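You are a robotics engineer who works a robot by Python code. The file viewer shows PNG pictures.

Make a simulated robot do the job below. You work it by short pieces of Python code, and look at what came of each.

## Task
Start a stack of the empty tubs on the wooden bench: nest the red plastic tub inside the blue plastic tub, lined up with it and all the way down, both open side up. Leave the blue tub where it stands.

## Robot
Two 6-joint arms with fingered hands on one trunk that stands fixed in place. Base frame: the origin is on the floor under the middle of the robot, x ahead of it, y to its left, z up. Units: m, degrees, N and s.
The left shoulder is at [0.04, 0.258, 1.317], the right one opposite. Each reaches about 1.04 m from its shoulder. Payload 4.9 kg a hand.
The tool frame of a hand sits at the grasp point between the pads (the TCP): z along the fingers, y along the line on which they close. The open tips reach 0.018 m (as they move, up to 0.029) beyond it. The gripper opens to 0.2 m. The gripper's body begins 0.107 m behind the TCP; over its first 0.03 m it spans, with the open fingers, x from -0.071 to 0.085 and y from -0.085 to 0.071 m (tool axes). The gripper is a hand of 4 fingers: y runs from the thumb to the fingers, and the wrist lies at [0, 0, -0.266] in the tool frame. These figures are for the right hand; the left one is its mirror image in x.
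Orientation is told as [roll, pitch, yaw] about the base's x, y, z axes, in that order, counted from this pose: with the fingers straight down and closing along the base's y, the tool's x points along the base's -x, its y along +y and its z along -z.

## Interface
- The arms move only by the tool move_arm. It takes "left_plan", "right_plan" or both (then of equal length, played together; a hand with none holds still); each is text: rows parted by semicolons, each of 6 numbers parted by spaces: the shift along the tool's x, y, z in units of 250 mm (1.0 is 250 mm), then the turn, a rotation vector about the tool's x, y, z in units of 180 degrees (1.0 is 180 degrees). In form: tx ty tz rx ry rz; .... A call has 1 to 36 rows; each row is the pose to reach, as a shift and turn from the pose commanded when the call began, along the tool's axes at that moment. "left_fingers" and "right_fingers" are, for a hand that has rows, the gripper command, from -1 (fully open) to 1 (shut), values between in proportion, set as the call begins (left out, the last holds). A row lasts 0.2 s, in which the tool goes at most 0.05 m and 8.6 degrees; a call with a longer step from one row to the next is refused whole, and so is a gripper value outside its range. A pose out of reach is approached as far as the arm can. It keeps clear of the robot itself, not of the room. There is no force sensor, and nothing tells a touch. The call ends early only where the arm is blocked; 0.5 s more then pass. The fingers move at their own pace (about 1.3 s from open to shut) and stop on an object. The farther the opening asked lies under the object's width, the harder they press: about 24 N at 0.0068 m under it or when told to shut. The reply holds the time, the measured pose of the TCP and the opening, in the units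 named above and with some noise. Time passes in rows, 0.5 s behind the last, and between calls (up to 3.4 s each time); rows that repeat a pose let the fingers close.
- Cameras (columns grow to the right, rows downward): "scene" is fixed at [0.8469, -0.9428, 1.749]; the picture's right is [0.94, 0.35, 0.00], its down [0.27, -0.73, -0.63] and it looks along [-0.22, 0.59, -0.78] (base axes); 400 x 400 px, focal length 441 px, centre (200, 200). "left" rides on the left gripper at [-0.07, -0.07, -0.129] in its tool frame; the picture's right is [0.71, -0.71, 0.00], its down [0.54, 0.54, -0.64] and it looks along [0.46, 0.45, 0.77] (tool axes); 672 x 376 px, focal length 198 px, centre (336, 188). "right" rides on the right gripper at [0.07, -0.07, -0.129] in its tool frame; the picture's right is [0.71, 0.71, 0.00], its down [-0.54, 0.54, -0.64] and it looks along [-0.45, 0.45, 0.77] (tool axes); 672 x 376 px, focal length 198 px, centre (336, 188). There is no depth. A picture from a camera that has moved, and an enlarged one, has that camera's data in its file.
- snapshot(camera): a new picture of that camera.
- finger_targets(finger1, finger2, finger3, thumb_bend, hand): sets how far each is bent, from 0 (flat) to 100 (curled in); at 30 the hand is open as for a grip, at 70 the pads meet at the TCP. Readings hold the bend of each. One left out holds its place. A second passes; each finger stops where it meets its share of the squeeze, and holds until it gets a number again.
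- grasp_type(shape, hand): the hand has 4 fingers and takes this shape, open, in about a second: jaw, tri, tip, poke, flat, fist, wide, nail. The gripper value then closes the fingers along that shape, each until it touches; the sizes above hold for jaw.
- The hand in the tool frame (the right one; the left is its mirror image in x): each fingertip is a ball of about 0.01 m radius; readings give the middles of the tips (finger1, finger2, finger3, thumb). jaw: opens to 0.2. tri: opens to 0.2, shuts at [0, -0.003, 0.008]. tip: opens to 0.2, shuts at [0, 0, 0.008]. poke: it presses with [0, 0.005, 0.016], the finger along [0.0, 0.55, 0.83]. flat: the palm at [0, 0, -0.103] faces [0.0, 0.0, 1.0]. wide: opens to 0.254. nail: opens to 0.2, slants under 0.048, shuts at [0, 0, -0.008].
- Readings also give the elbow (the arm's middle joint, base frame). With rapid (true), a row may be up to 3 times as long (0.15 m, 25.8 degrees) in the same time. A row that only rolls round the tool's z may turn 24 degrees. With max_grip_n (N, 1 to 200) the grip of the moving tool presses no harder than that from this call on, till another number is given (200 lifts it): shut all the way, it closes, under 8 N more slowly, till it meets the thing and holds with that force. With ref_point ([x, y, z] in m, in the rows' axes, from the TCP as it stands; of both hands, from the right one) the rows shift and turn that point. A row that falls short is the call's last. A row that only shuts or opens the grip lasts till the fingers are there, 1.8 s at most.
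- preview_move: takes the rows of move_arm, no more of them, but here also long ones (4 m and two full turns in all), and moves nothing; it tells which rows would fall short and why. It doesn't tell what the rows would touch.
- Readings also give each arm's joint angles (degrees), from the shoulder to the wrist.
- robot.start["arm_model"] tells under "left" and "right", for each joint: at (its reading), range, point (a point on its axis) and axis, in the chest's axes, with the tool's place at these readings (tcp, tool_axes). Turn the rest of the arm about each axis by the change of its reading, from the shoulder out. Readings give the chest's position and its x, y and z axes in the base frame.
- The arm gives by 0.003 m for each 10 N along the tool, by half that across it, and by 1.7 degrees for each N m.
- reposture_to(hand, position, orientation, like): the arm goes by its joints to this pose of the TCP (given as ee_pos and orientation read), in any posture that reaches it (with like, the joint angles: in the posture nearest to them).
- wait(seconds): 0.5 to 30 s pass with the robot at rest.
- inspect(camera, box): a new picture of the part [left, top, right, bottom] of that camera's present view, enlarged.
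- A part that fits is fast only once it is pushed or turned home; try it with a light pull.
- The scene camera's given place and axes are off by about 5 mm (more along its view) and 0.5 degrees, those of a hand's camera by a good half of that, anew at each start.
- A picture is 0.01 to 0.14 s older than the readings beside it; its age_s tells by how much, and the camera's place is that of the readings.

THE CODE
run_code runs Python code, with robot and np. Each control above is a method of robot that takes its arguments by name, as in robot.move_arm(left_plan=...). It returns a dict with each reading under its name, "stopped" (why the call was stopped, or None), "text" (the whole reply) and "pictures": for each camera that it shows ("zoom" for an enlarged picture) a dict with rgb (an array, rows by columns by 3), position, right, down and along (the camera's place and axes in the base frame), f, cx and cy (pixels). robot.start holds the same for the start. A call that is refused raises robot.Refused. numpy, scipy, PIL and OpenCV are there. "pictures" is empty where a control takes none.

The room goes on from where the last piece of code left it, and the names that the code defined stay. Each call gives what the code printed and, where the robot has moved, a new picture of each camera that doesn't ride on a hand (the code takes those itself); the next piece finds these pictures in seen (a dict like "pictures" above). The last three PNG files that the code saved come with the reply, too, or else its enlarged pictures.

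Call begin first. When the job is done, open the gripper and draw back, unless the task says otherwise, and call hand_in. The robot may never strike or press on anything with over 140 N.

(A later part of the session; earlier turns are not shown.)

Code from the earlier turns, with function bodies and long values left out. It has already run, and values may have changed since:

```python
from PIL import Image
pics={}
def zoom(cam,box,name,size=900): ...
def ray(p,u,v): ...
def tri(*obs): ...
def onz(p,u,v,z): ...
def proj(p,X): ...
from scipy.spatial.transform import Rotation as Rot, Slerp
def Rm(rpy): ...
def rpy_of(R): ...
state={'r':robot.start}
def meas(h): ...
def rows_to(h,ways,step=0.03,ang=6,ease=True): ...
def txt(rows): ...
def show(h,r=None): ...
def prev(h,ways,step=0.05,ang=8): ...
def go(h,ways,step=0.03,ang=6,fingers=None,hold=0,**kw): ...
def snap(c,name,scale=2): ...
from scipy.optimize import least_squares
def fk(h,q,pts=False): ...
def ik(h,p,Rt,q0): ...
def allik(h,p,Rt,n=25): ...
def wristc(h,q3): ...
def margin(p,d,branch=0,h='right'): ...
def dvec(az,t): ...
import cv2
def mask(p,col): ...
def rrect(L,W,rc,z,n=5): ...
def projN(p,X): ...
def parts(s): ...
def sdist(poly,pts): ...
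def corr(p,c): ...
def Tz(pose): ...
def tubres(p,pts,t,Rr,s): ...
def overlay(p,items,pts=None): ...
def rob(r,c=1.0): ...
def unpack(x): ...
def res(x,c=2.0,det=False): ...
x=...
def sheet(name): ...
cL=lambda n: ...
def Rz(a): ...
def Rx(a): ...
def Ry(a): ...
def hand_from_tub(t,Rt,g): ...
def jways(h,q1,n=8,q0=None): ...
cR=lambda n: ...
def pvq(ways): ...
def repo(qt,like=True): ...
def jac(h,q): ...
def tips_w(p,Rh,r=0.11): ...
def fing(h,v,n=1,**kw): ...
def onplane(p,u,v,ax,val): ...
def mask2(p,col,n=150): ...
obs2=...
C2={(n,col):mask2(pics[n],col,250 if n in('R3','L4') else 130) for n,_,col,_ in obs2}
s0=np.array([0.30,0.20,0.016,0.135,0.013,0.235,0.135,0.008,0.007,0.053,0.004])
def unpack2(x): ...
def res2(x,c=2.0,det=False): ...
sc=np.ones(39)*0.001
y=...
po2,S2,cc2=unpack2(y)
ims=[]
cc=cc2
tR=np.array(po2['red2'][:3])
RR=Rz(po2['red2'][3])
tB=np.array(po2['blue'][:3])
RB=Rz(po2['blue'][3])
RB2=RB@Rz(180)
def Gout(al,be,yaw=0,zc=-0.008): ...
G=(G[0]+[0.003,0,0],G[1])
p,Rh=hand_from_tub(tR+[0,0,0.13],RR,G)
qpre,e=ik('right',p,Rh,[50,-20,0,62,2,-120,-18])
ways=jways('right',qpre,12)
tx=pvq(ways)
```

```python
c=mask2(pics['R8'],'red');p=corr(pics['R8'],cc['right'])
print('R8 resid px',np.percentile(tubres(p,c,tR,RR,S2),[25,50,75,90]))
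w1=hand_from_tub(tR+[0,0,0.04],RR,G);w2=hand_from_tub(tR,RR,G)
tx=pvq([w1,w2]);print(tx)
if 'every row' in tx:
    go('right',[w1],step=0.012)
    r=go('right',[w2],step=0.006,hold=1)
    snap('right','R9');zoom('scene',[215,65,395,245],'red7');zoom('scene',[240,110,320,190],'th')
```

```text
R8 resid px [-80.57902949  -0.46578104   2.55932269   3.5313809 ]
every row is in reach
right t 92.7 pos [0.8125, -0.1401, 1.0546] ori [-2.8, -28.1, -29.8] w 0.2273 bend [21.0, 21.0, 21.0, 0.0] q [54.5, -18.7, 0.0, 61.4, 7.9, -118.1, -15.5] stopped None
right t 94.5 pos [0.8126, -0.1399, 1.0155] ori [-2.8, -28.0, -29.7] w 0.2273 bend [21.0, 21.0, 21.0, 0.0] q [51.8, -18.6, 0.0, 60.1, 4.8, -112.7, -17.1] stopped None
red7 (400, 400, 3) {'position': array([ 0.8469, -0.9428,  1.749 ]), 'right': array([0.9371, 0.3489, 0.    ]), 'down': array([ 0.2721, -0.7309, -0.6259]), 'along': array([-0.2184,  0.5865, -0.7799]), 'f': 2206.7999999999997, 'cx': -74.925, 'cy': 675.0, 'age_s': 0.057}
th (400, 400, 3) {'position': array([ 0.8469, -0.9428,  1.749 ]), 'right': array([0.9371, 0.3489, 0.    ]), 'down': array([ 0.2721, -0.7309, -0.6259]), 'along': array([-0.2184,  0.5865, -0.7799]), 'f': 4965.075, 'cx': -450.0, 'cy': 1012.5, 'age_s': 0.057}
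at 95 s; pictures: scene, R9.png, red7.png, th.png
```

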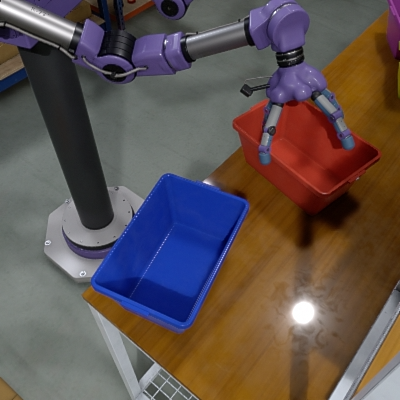

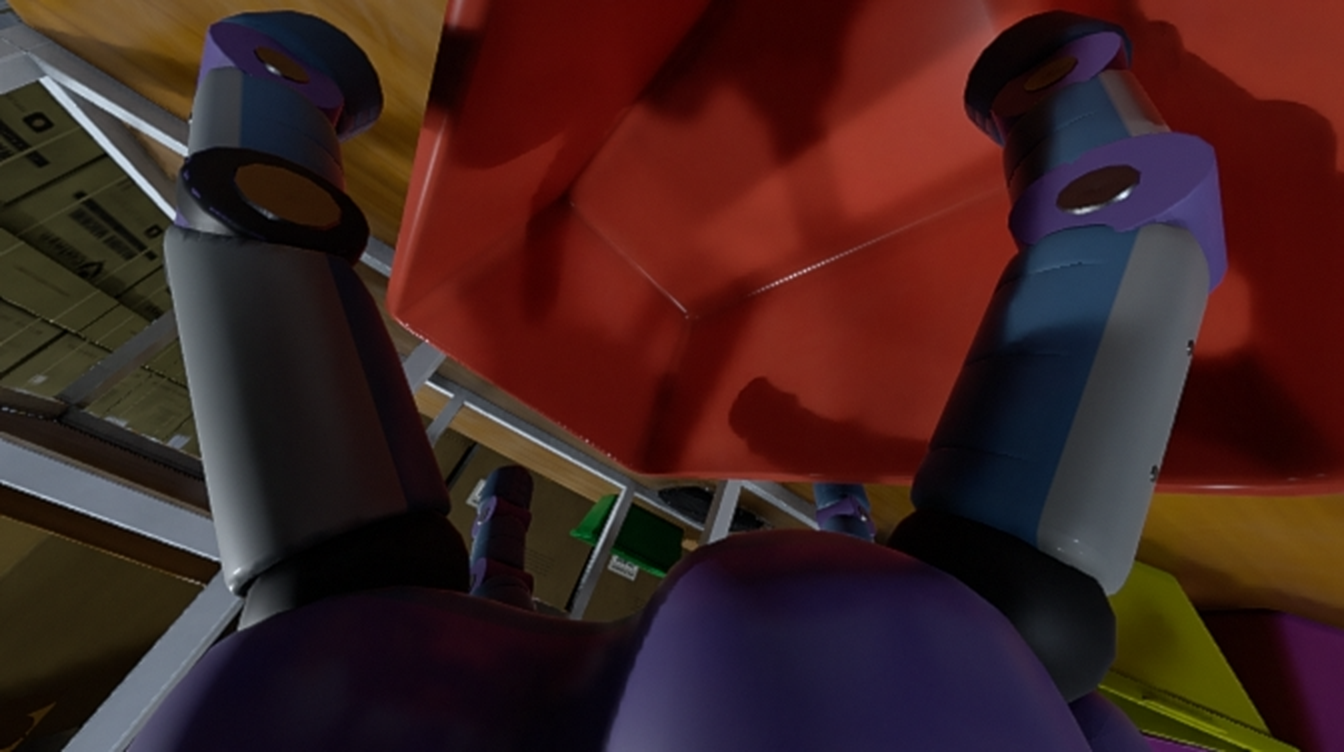

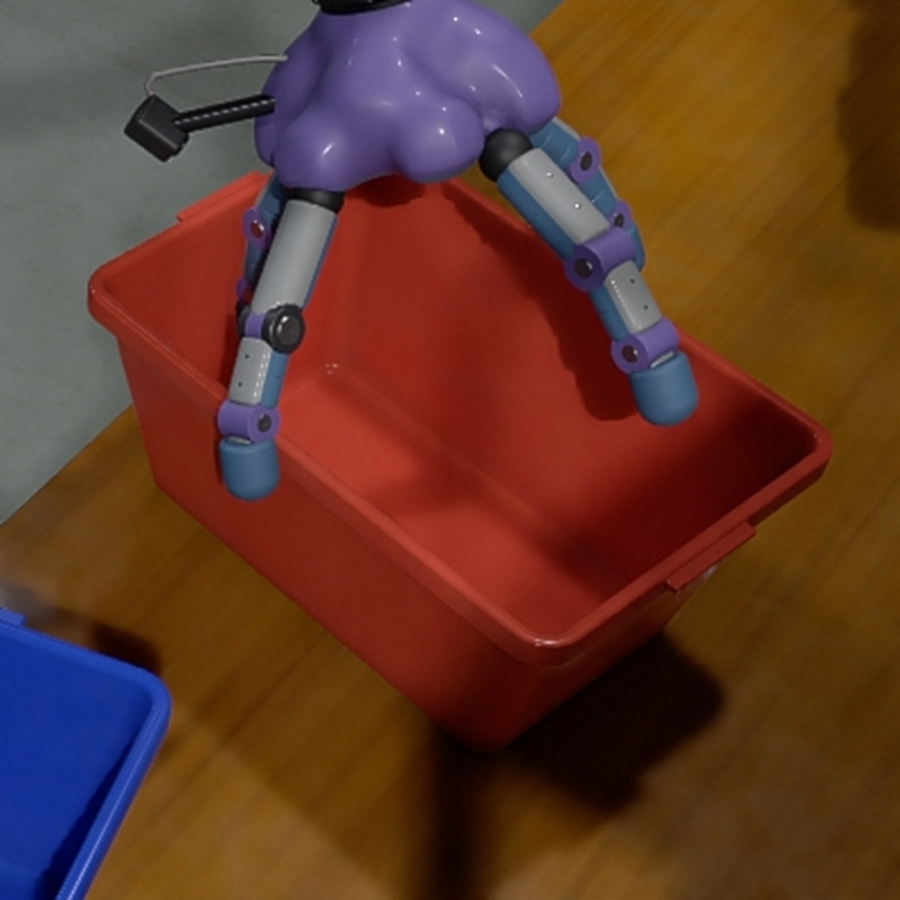

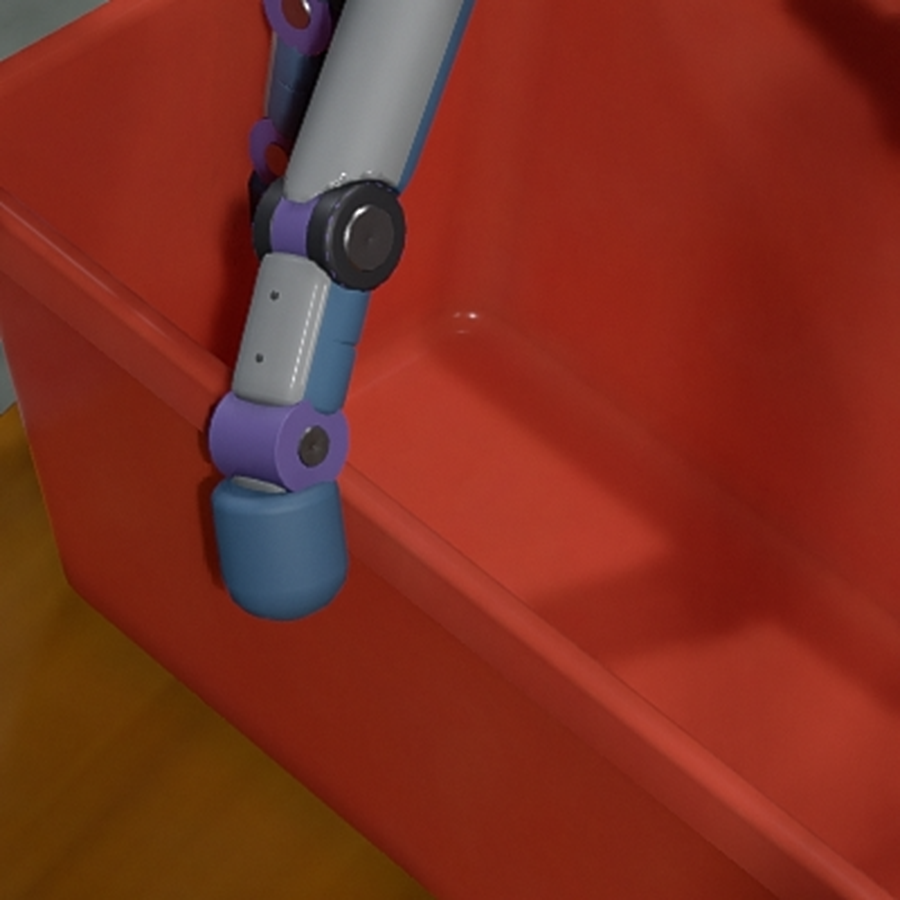

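```python
r=fing('right',-0.66,2)
r=fing('right',-0.48,4)
snap('right','R10');zoom('scene',[215,65,395,245],'red8');zoom('scene',[240,110,320,190],'th')
```

```text
v -0.66 w 0.2077 bend [27.0, 25.0, 27.0, 25.0] tips [[0.1147, 0.0002, 0.0048], [-0.0004, 0.1184, 0.004], [-0.115, 0.0, 0.0044], [-0.0006, -0.1161, 0.0048]] pos [0.8126, -0.1398, 1.0159] [-2.9, -28.2, -29.7] None
v -0.48 w 0.1864 bend [35.0, 30.0, 34.0, 33.0] tips [[0.0981, -0.0007, 0.0102], [0.0004, 0.1116, 0.006], [-0.0979, -0.0003, 0.0096], [-0.0006, -0.1107, 0.0062]] pos [0.8119, -0.1384, 1.0159] [-3.2, -28.0, -29.5] None
red8 (400, 400, 3) {'position': array([ 0.8469, -0.9428,  1.749 ]), 'right': array([0.9371, 0.3489, 0.    ]), 'down': array([ 0.2721, -0.7309, -0.6259]), 'along': array([-0.2184,  0.5865, -0.7799]), 'f': 2206.7999999999997, 'cx': -74.925, 'cy': 675.0, 'age_s': 0.091}
th (400, 400, 3) {'position': array([ 0.8469, -0.9428,  1.749 ]), 'right': array([0.9371, 0.3489, 0.    ]), 'down': array([ 0.2721, -0.7309, -0.6259]), 'along': array([-0.2184,  0.5865, -0.7799]), 'f': 4965.075, 'cx': -450.0, 'cy': 1012.5, 'age_s': 0.091}
at 98 s; pictures: scene, R10.png, red8.png, th.png
```

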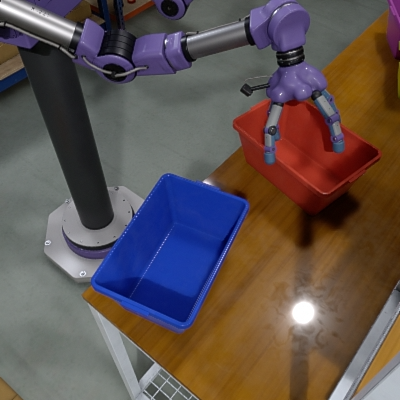

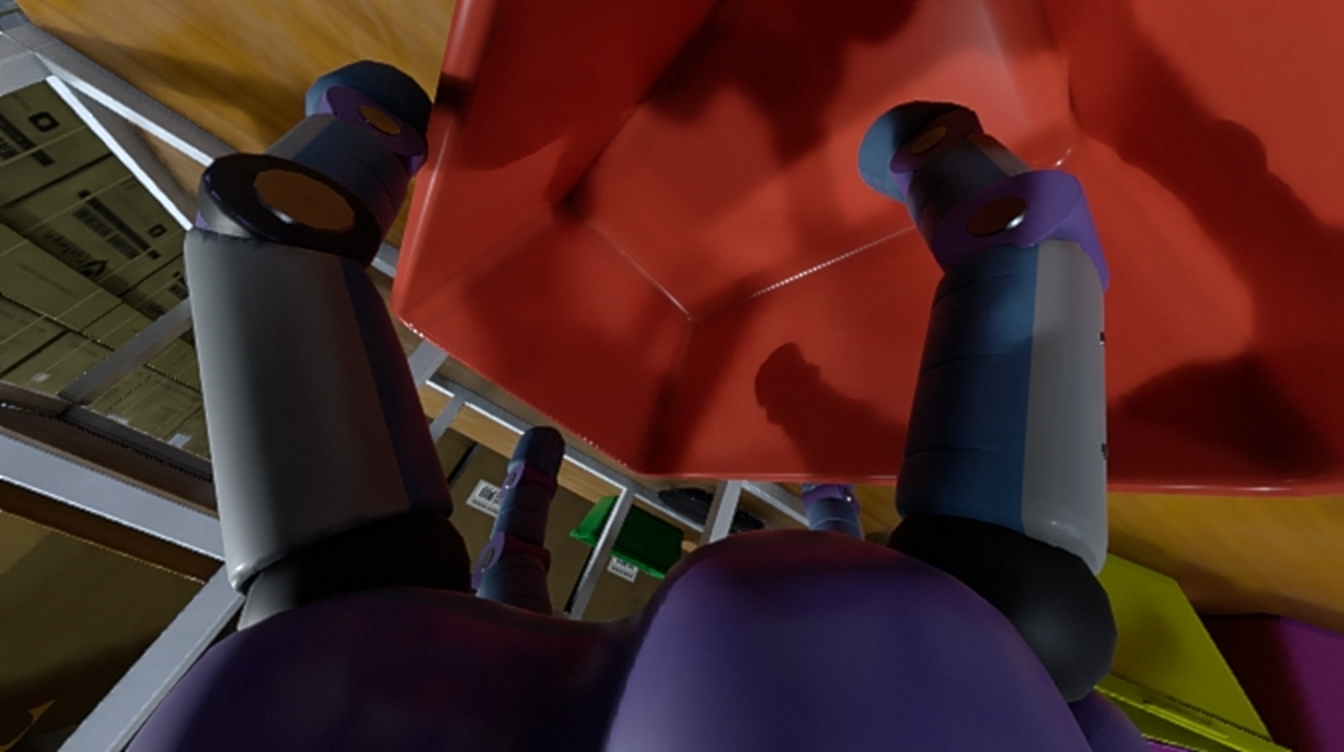

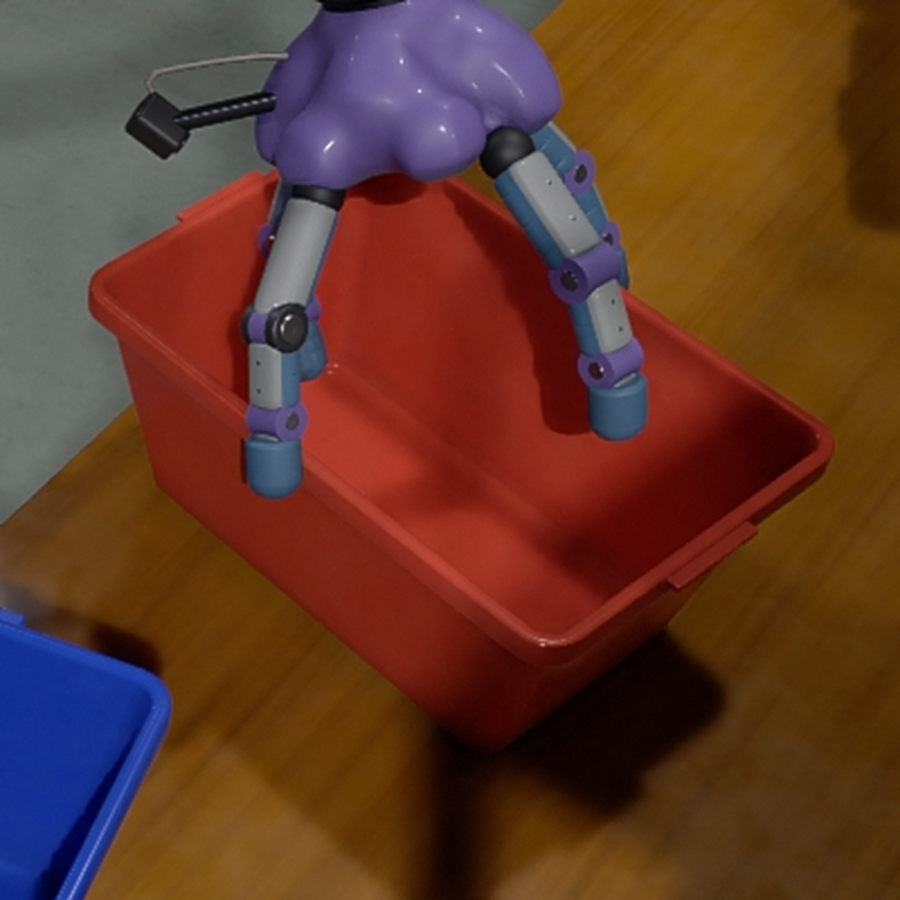

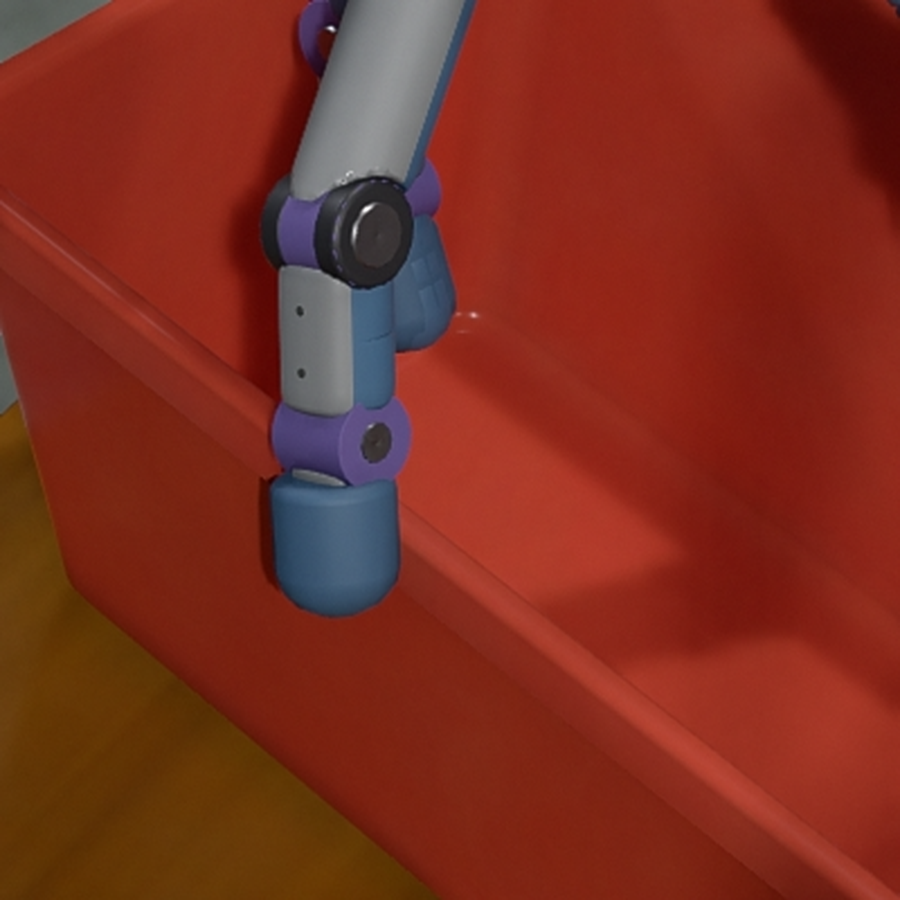

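```python
r=go('right',[hand_from_tub(tR+[0,0,0.015],RR,G)],step=0.003,hold=3)
print(r['right_fingertips'])
snap('right','R11');zoom('scene',[215,65,395,245],'red9');zoom('scene',[240,110,320,190],'th')
```

```text
right t 100.2 pos [0.8118, -0.1393, 1.0299] ori [-3.2, -28.2, -29.4] w 0.1825 bend [34.0, 33.0, 34.0, 34.0] q [53.1, -18.8, 0.0, 60.2, 5.7, -114.9, -16.5] stopped None
[[0.099, -0.0004, 0.0092], [-0.0001, 0.1023, 0.0086], [-0.0989, -0.0005, 0.0091], [-0.0003, -0.104, 0.0077]]
red9 (400, 400, 3) {'position': array([ 0.8469, -0.9428,  1.749 ]), 'right': array([0.9371, 0.3489, 0.    ]), 'down': array([ 0.2721, -0.7309, -0.6259]), 'along': array([-0.2184,  0.5865, -0.7799]), 'f': 2206.7999999999997, 'cx': -74.925, 'cy': 675.0, 'age_s': 0.041}
th (400, 400, 3) {'position': array([ 0.8469, -0.9428,  1.749 ]), 'right': array([0.9371, 0.3489, 0.    ]), 'down': array([ 0.2721, -0.7309, -0.6259]), 'along': array([-0.2184,  0.5865, -0.7799]), 'f': 4965.075, 'cx': -450.0, 'cy': 1012.5, 'age_s': 0.041}
at 100 s; pictures: scene, R11.png, red9.png, th.png
```

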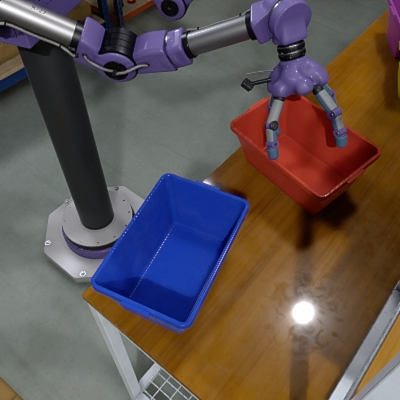

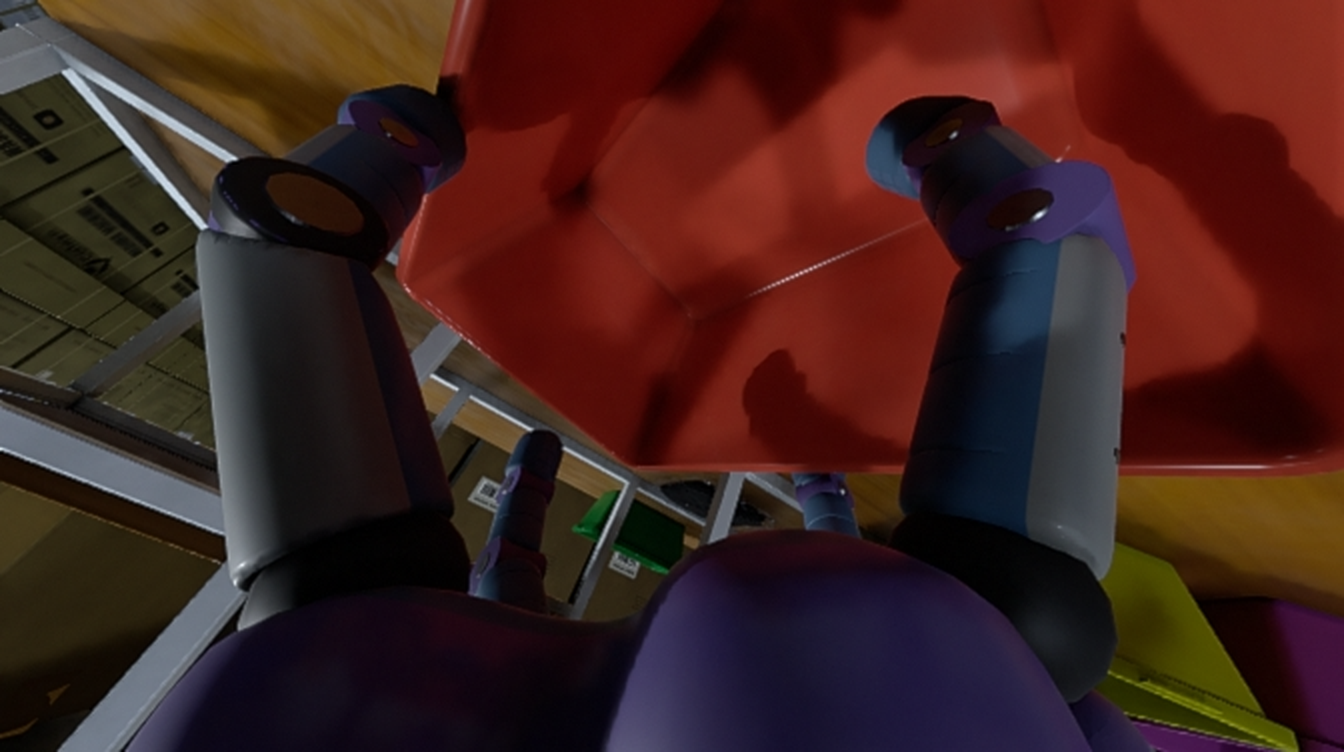

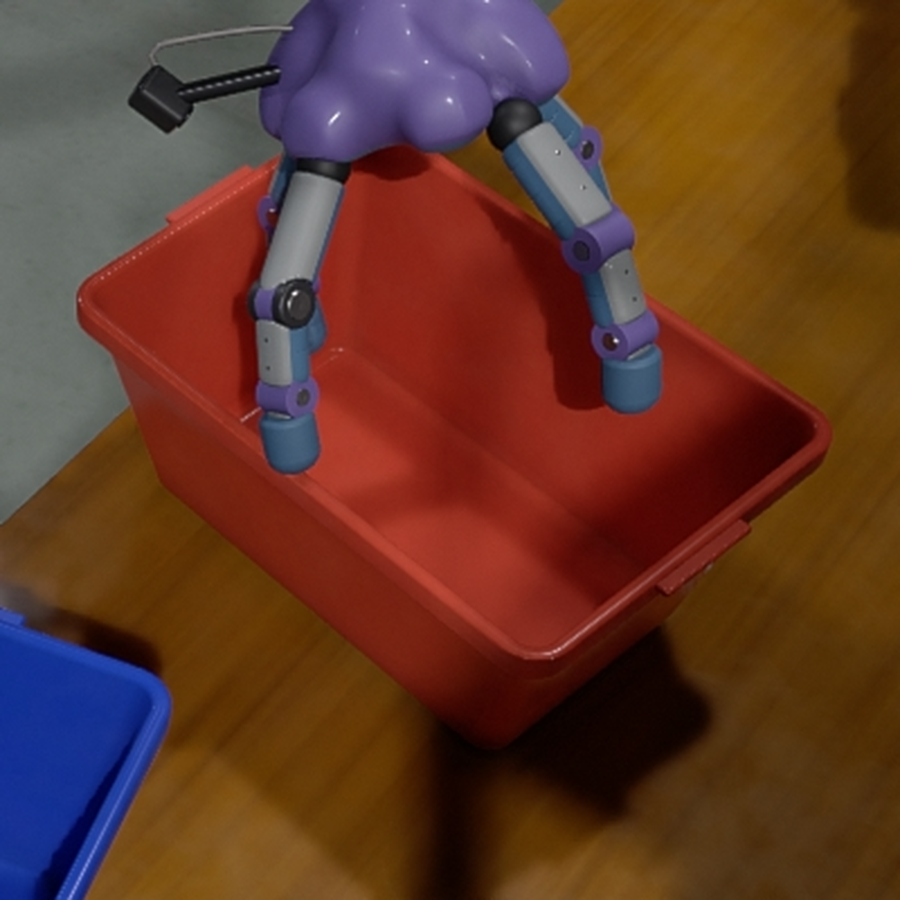

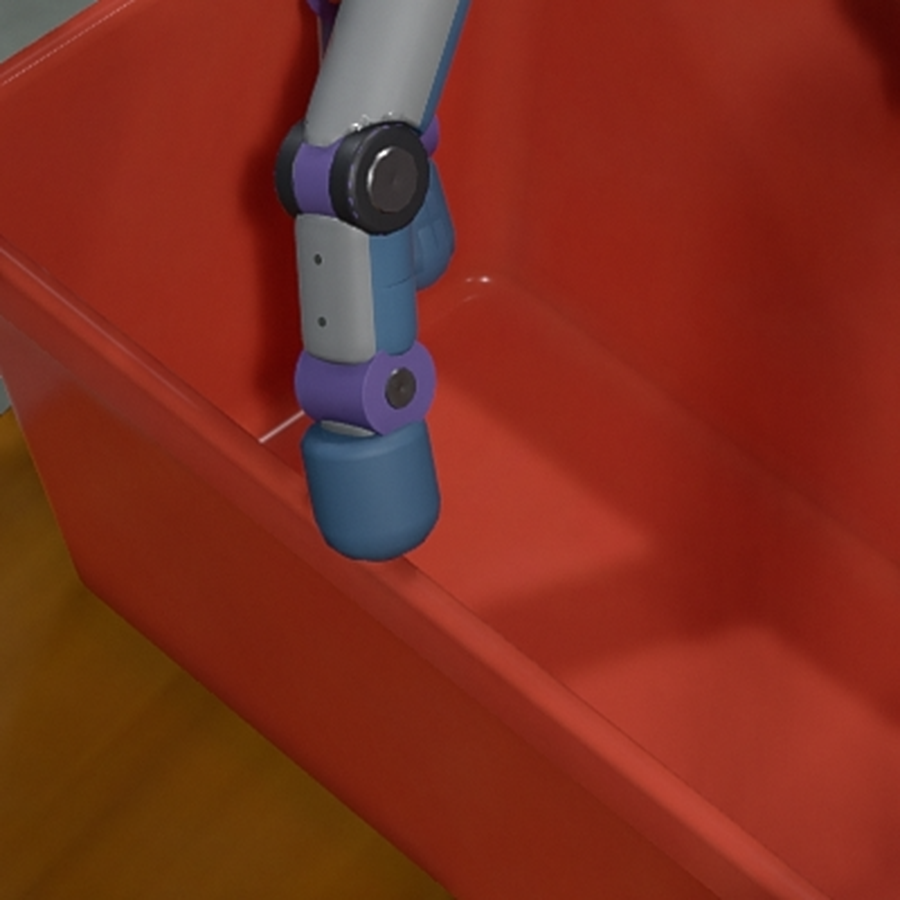

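```python
for v in [-0.55,-0.62,-0.7,-0.8]:
    r=fing('right',v,2)
snap('right','R12');zoom('scene',[215,65,395,245],'red10')
```

```text
v -0.55 w 0.1986 bend [32.0, 30.0, 32.0, 30.0] tips [[0.1024, -0.0001, 0.0101], [0.0008, 0.1094, 0.0078], [-0.1033, 0.0004, 0.0096], [-0.0002, -0.1089, 0.008]] pos [0.8129, -0.1392, 1.0321] [-3.0, -28.1, -29.7] None
v -0.62 w 0.2015 bend [29.0, 29.0, 28.0, 26.0] tips [[0.1122, 0.0003, 0.0074], [0.0002, 0.112, 0.0071], [-0.1127, 0.0004, 0.0067], [-0.0003, -0.1116, 0.0061]] pos [0.8117, -0.1399, 1.0304] [-2.8, -28.0, -29.8] None
v -0.7 w 0.2141 bend [25.0, 25.0, 25.0, 26.0] tips [[0.1188, 0.0008, 0.0038], [-0.0001, 0.1182, 0.0037], [-0.1174, 0.0002, 0.003], [0.0003, -0.1189, 0.0041]] pos [0.8117, -0.1398, 1.0304] [-2.8, -28.0, -29.8] None
v -0.8 w 0.2279 bend [21.0, 21.0, 21.0, 0.0] tips [[0.1241, -0.0001, -0.0008], [-0.0001, 0.1247, -0.0004], [-0.124, -0.0004, -0.0003], [-0.0001, -0.1243, -0.0006]] pos [0.8117, -0.1398, 1.0304] [-2.8, -28.0, -29.8] None
red10 (400, 400, 3) {'position': array([ 0.8469, -0.9428,  1.749 ]), 'right': array([0.9371, 0.3489, 0.    ]), 'down': array([ 0.2721, -0.7309, -0.6259]), 'along': array([-0.2184,  0.5865, -0.7799]), 'f': 2206.7999999999997, 'cx': -74.925, 'cy': 675.0, 'age_s': 0.059}
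at 109 s; pictures: scene, R12.png, red10.png
```

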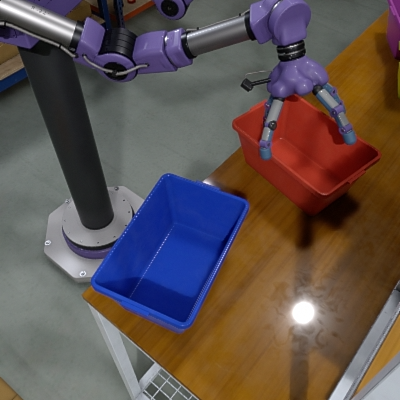

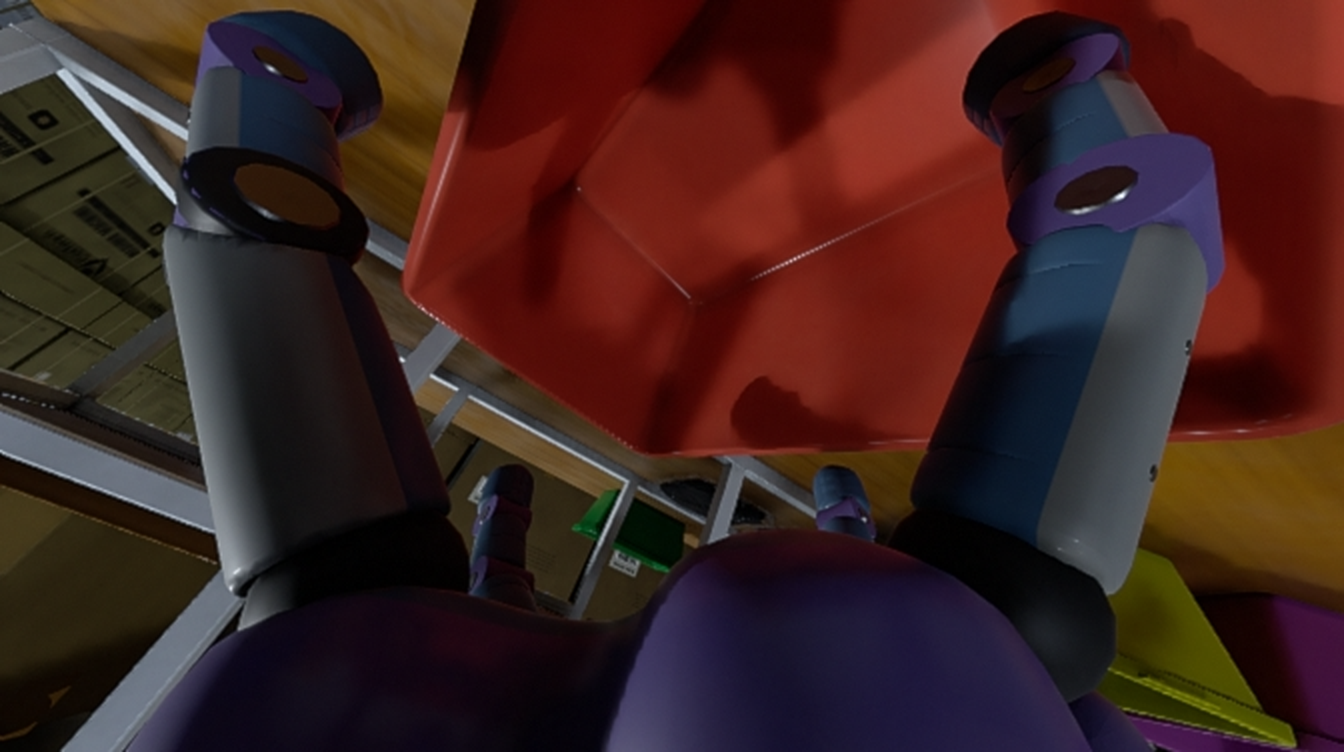

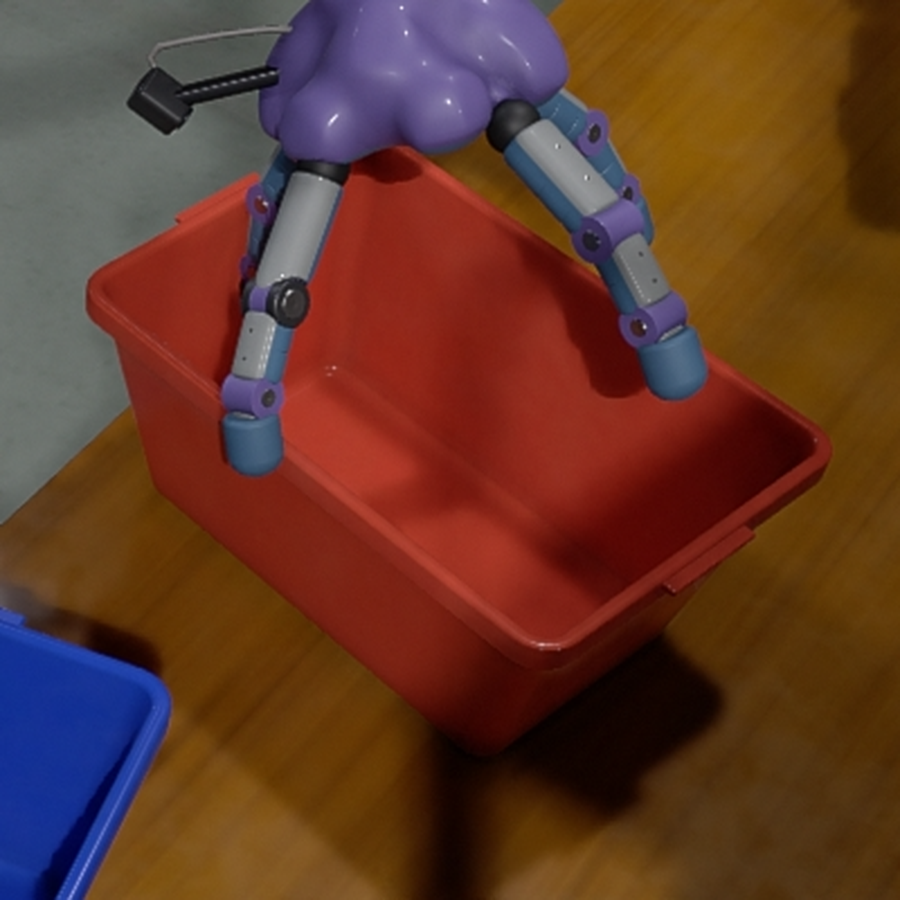

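```python
def fit_pose(items,t0,R0_,s,free=(0,1,2,5),c=1.0):
    def mk(z):
        d=np.zeros(6);d[list(free)]=z
        return t0+d[:3],Rot.from_rotvec(d[3:]).as_matrix()@R0_
    def f(z,c):
        t,Rr=mk(z);out=[]
        for p,pts in items:
            out.append(rob(tubres(p,pts,t,Rr,s)/p['f']*np.linalg.norm(t-p['position'])/0.001,c))
        return np.concatenate(out)
    z=np.zeros(len(free))
    for cc_ in [4*c,c]: z=least_squares(f,z,x_scale=[.001 if i<3 else .005 for i in free],args=(cc_,)).x
    t,Rr=mk(z);print('t',t.round(4),'rpy',Rot.from_matrix(Rr).as_euler('xyz',degrees=True).round(2),'med',np.median(np.abs(f(z,c))).round(2))
    return t,Rr
def item(n,cam,col='red',N=300): return corr(pics[n],cc[cam]),mask2(pics[n],col,N)
for nm in ['R8','R9','R12']:
    print(nm,end=' ');fit_pose([item(nm,'right')],tR,RR,S2)
print('scene',end=' ');fit_pose([item('red10','scene')],tR,RR,S2,free=(0,1,5))
print('both',end=' ');tR2,RR2=fit_pose([item('red10','scene'),item('R12','right')],tR,RR,S2)
im=overlay(corr(pics['R12'],cc['right']),[(tR2,RR2,S2)])
p=corr(pics['R12'],cc['right']);pm,Rh=meas('right')
for tp in state['r']['right_fingertips']:
    X=pm+Rh@np.array(tp);uv=proj(p,X);rad=0.01*p['f']/((X-p['position'])@p['along'])
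    cv2.circle(im,(int(uv[0]),int(uv[1])),int(rad),(255,255,0),1,cv2.LINE_AA)
    print('tip in tub',(RR2.T@(X-tR2)).round(4))
Image.fromarray(im).save('ov.png')
im=overlay(corr(pics['red10'],cc['scene']),[(tR2,RR2,S2)]);p=corr(pics['red10'],cc['scene'])
for tp in state['r']['right_fingertips']:
    X=pm+Rh@np.array(tp);uv=proj(p,X);rad=0.01*p['f']/((X-p['position'])@p['along'])
    cv2.circle(im,(int(uv[0]),int(uv[1])),int(rad),(255,255,0),1,cv2.LINE_AA)
Image.fromarray(im).save('ov2.png')
```

```text
R8 t [ 0.8112 -0.1429  1.0216] rpy [  0.     0.   -30.91] med 0.76
R9 t [ 0.8349 -0.1553  1.0206] rpy [  0.     0.   -31.24] med 1.93
R12 t [ 0.8342 -0.1537  1.0175] rpy [  0.   0. -33.] med 1.98
scene t [ 0.8121 -0.1437  1.0196] rpy [  0.     0.   -30.94] med 1.16
both t [ 0.8123 -0.1441  1.0202] rpy [  0.     0.   -31.05] med 1.31
tip in tub [-0.1127  0.001  -0.0473]
tip in tub [-0.0027  0.128   0.0053]
tip in tub [0.1066 0.0054 0.0687]
tip in tub [-0.0031 -0.1207  0.0162]
at 109 s; pictures: ov.png, ov2.png
```

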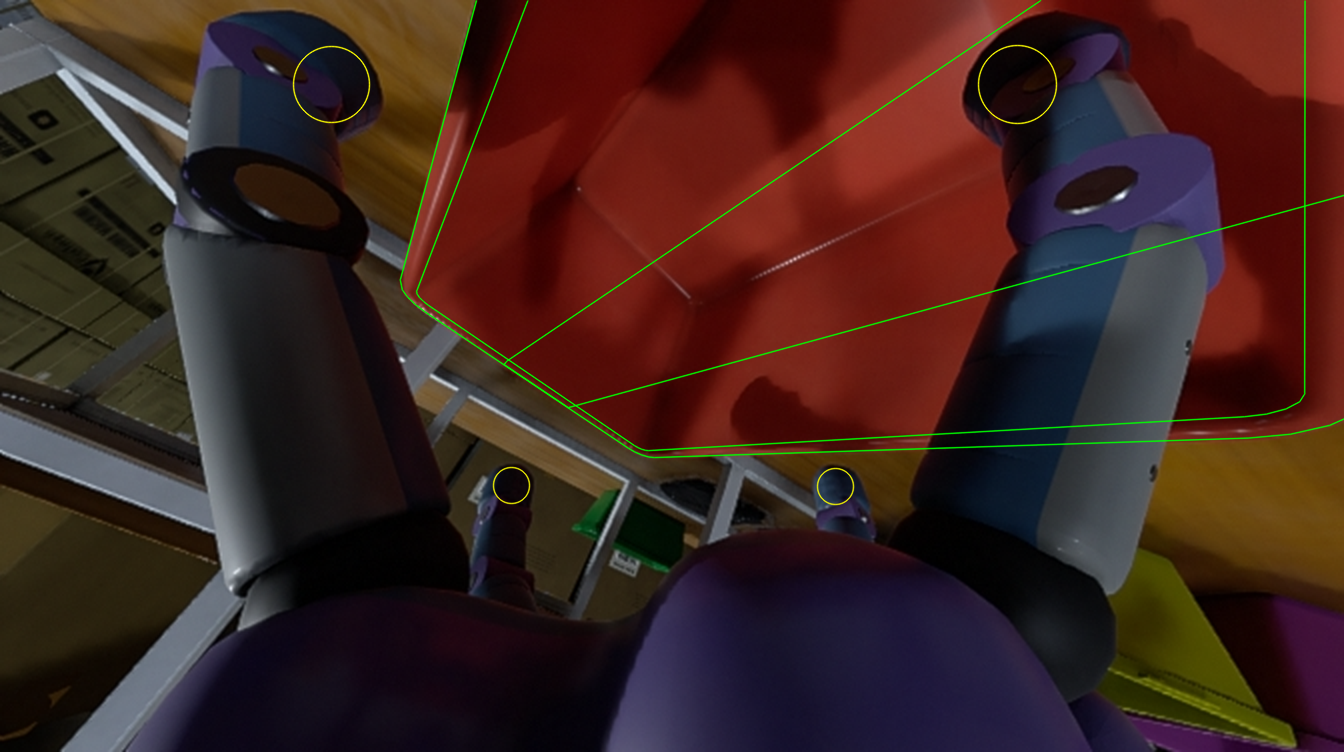

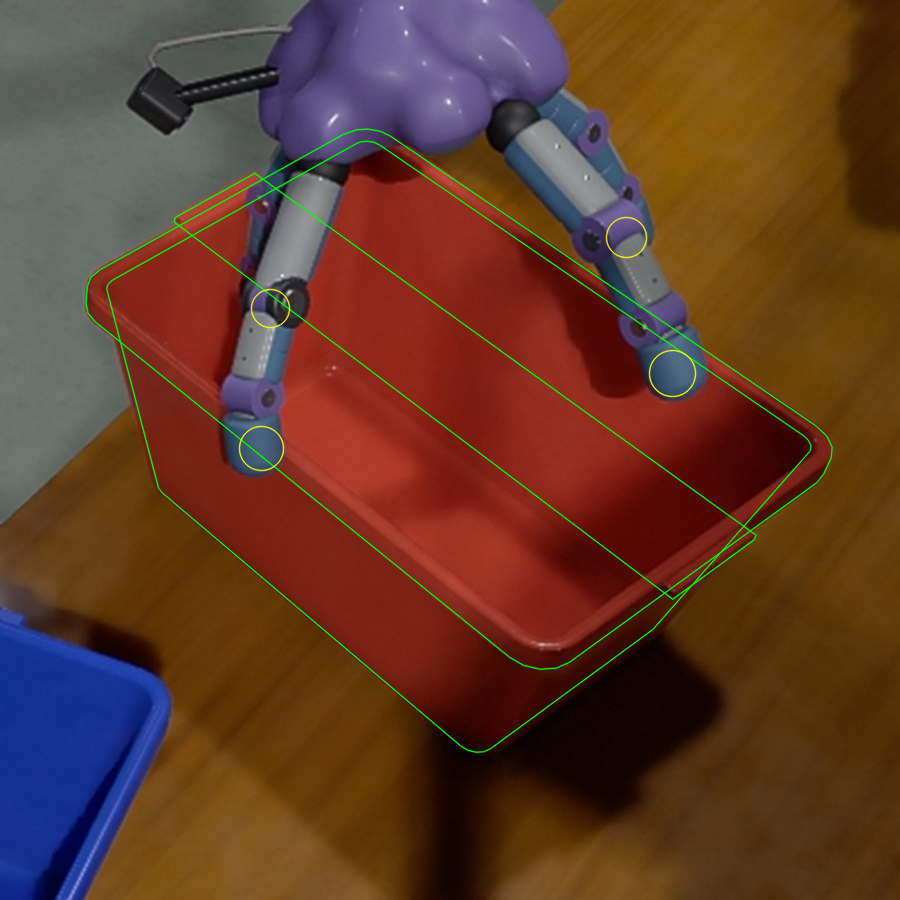

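```python
tR=tR2.copy();tR[2]=1.020;RR=RR2
G=Gout(28,-1.5,0,-0.019);G=(G[0]+[0.004,0.001,0],G[1])
r=go('right',[hand_from_tub(tR,RR,G)],step=0.006,hold=1)
r=fing('right',-0.66,2)
r=fing('right',-0.45,4)
def tips_tub(t,Rr):
    pm,Rh=meas('right');return np.array([Rr.T@(pm+Rh@np.array(tp)-t) for tp in state['r']['right_fingertips']]).round(4)
print(tips_tub(tR,RR))
snap('right','R13');zoom('scene',[240,110,320,190],'th')
r=go('right',[hand_from_tub(tR+[0,0,0.012],RR,G)],step=0.003,hold=3)
print(r['right_fingertips'])
snap('right','R14');zoom('scene',[215,65,395,245],'red11')
a,b=pics['R13']['rgb'],pics['R14']['rgb']
Image.fromarray(np.vstack([a,b])).save('cmp.png')
```

```text
right t 110.5 pos [0.8129, -0.1419, 1.0079] ori [-2.1, -28.0, -30.1] w 0.2279 bend [21.0, 21.0, 21.0, 0.0] q [51.0, -18.2, 0.0, 60.4, 4.9, -111.5, -17.5] stopped None
v -0.66 w 0.201 bend [28.0, 27.0, 29.0, 24.0] tips [[0.1128, 0.0, 0.0052], [0.0005, 0.1136, 0.0053], [-0.1122, 0.0004, 0.0062], [-0.0001, -0.1156, 0.004]] pos [0.8128, -0.1415, 1.008] [-1.8, -28.1, -30.3] None
v -0.45 w 0.1925 bend [34.0, 29.0, 35.0, 31.0] tips [[0.0993, 0.0003, 0.0114], [0.0005, 0.1125, 0.0063], [-0.0967, -0.0001, 0.0119], [-0.0001, -0.1158, 0.0061]] pos [0.8126, -0.1428, 1.0092] [-2.5, -28.1, -30.1] None
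[[-0.0826 -0.0002 -0.0676]
 [ 0.0026  0.1135 -0.0209]
 [ 0.0905  0.0022  0.0243]
 [ 0.0021 -0.1146 -0.0117]]
th (400, 400, 3) {'position': array([ 0.8469, -0.9428,  1.749 ]), 'right': array([0.9371, 0.3489, 0.    ]), 'down': array([ 0.2721, -0.7309, -0.6259]), 'along': array([-0.2184,  0.5865, -0.7799]), 'f': 4965.075, 'cx': -450.0, 'cy': 1012.5, 'age_s': 0.042}
right t 115.7 pos [0.8146, -0.1428, 1.0201] ori [-2.5, -28.0, -29.8] w 0.1817 bend [42.0, 31.0, 42.0, 33.0] q [52.2, -18.3, 0.0, 60.4, 5.7, -113.2, -17.1] stopped None
[[0.0773, -0.0003, 0.0151], [-0.0004, 0.1066, 0.0082], [-0.0769, -0.0001, 0.0144], [0.0, -0.1132, 0.0059]]
red11 (400, 400, 3) {'position': array([ 0.8469, -0.9428,  1.749 ]), 'right': array([0.9371, 0.3489, 0.    ]), 'down': array([ 0.2721, -0.7309, -0.6259]), 'along': array([-0.2184,  0.5865, -0.7799]), 'f': 2206.7999999999997, 'cx': -74.925, 'cy': 675.0, 'age_s': 0.059}
at 116 s; pictures: scene, R14.png, red11.png, cmp.png
```

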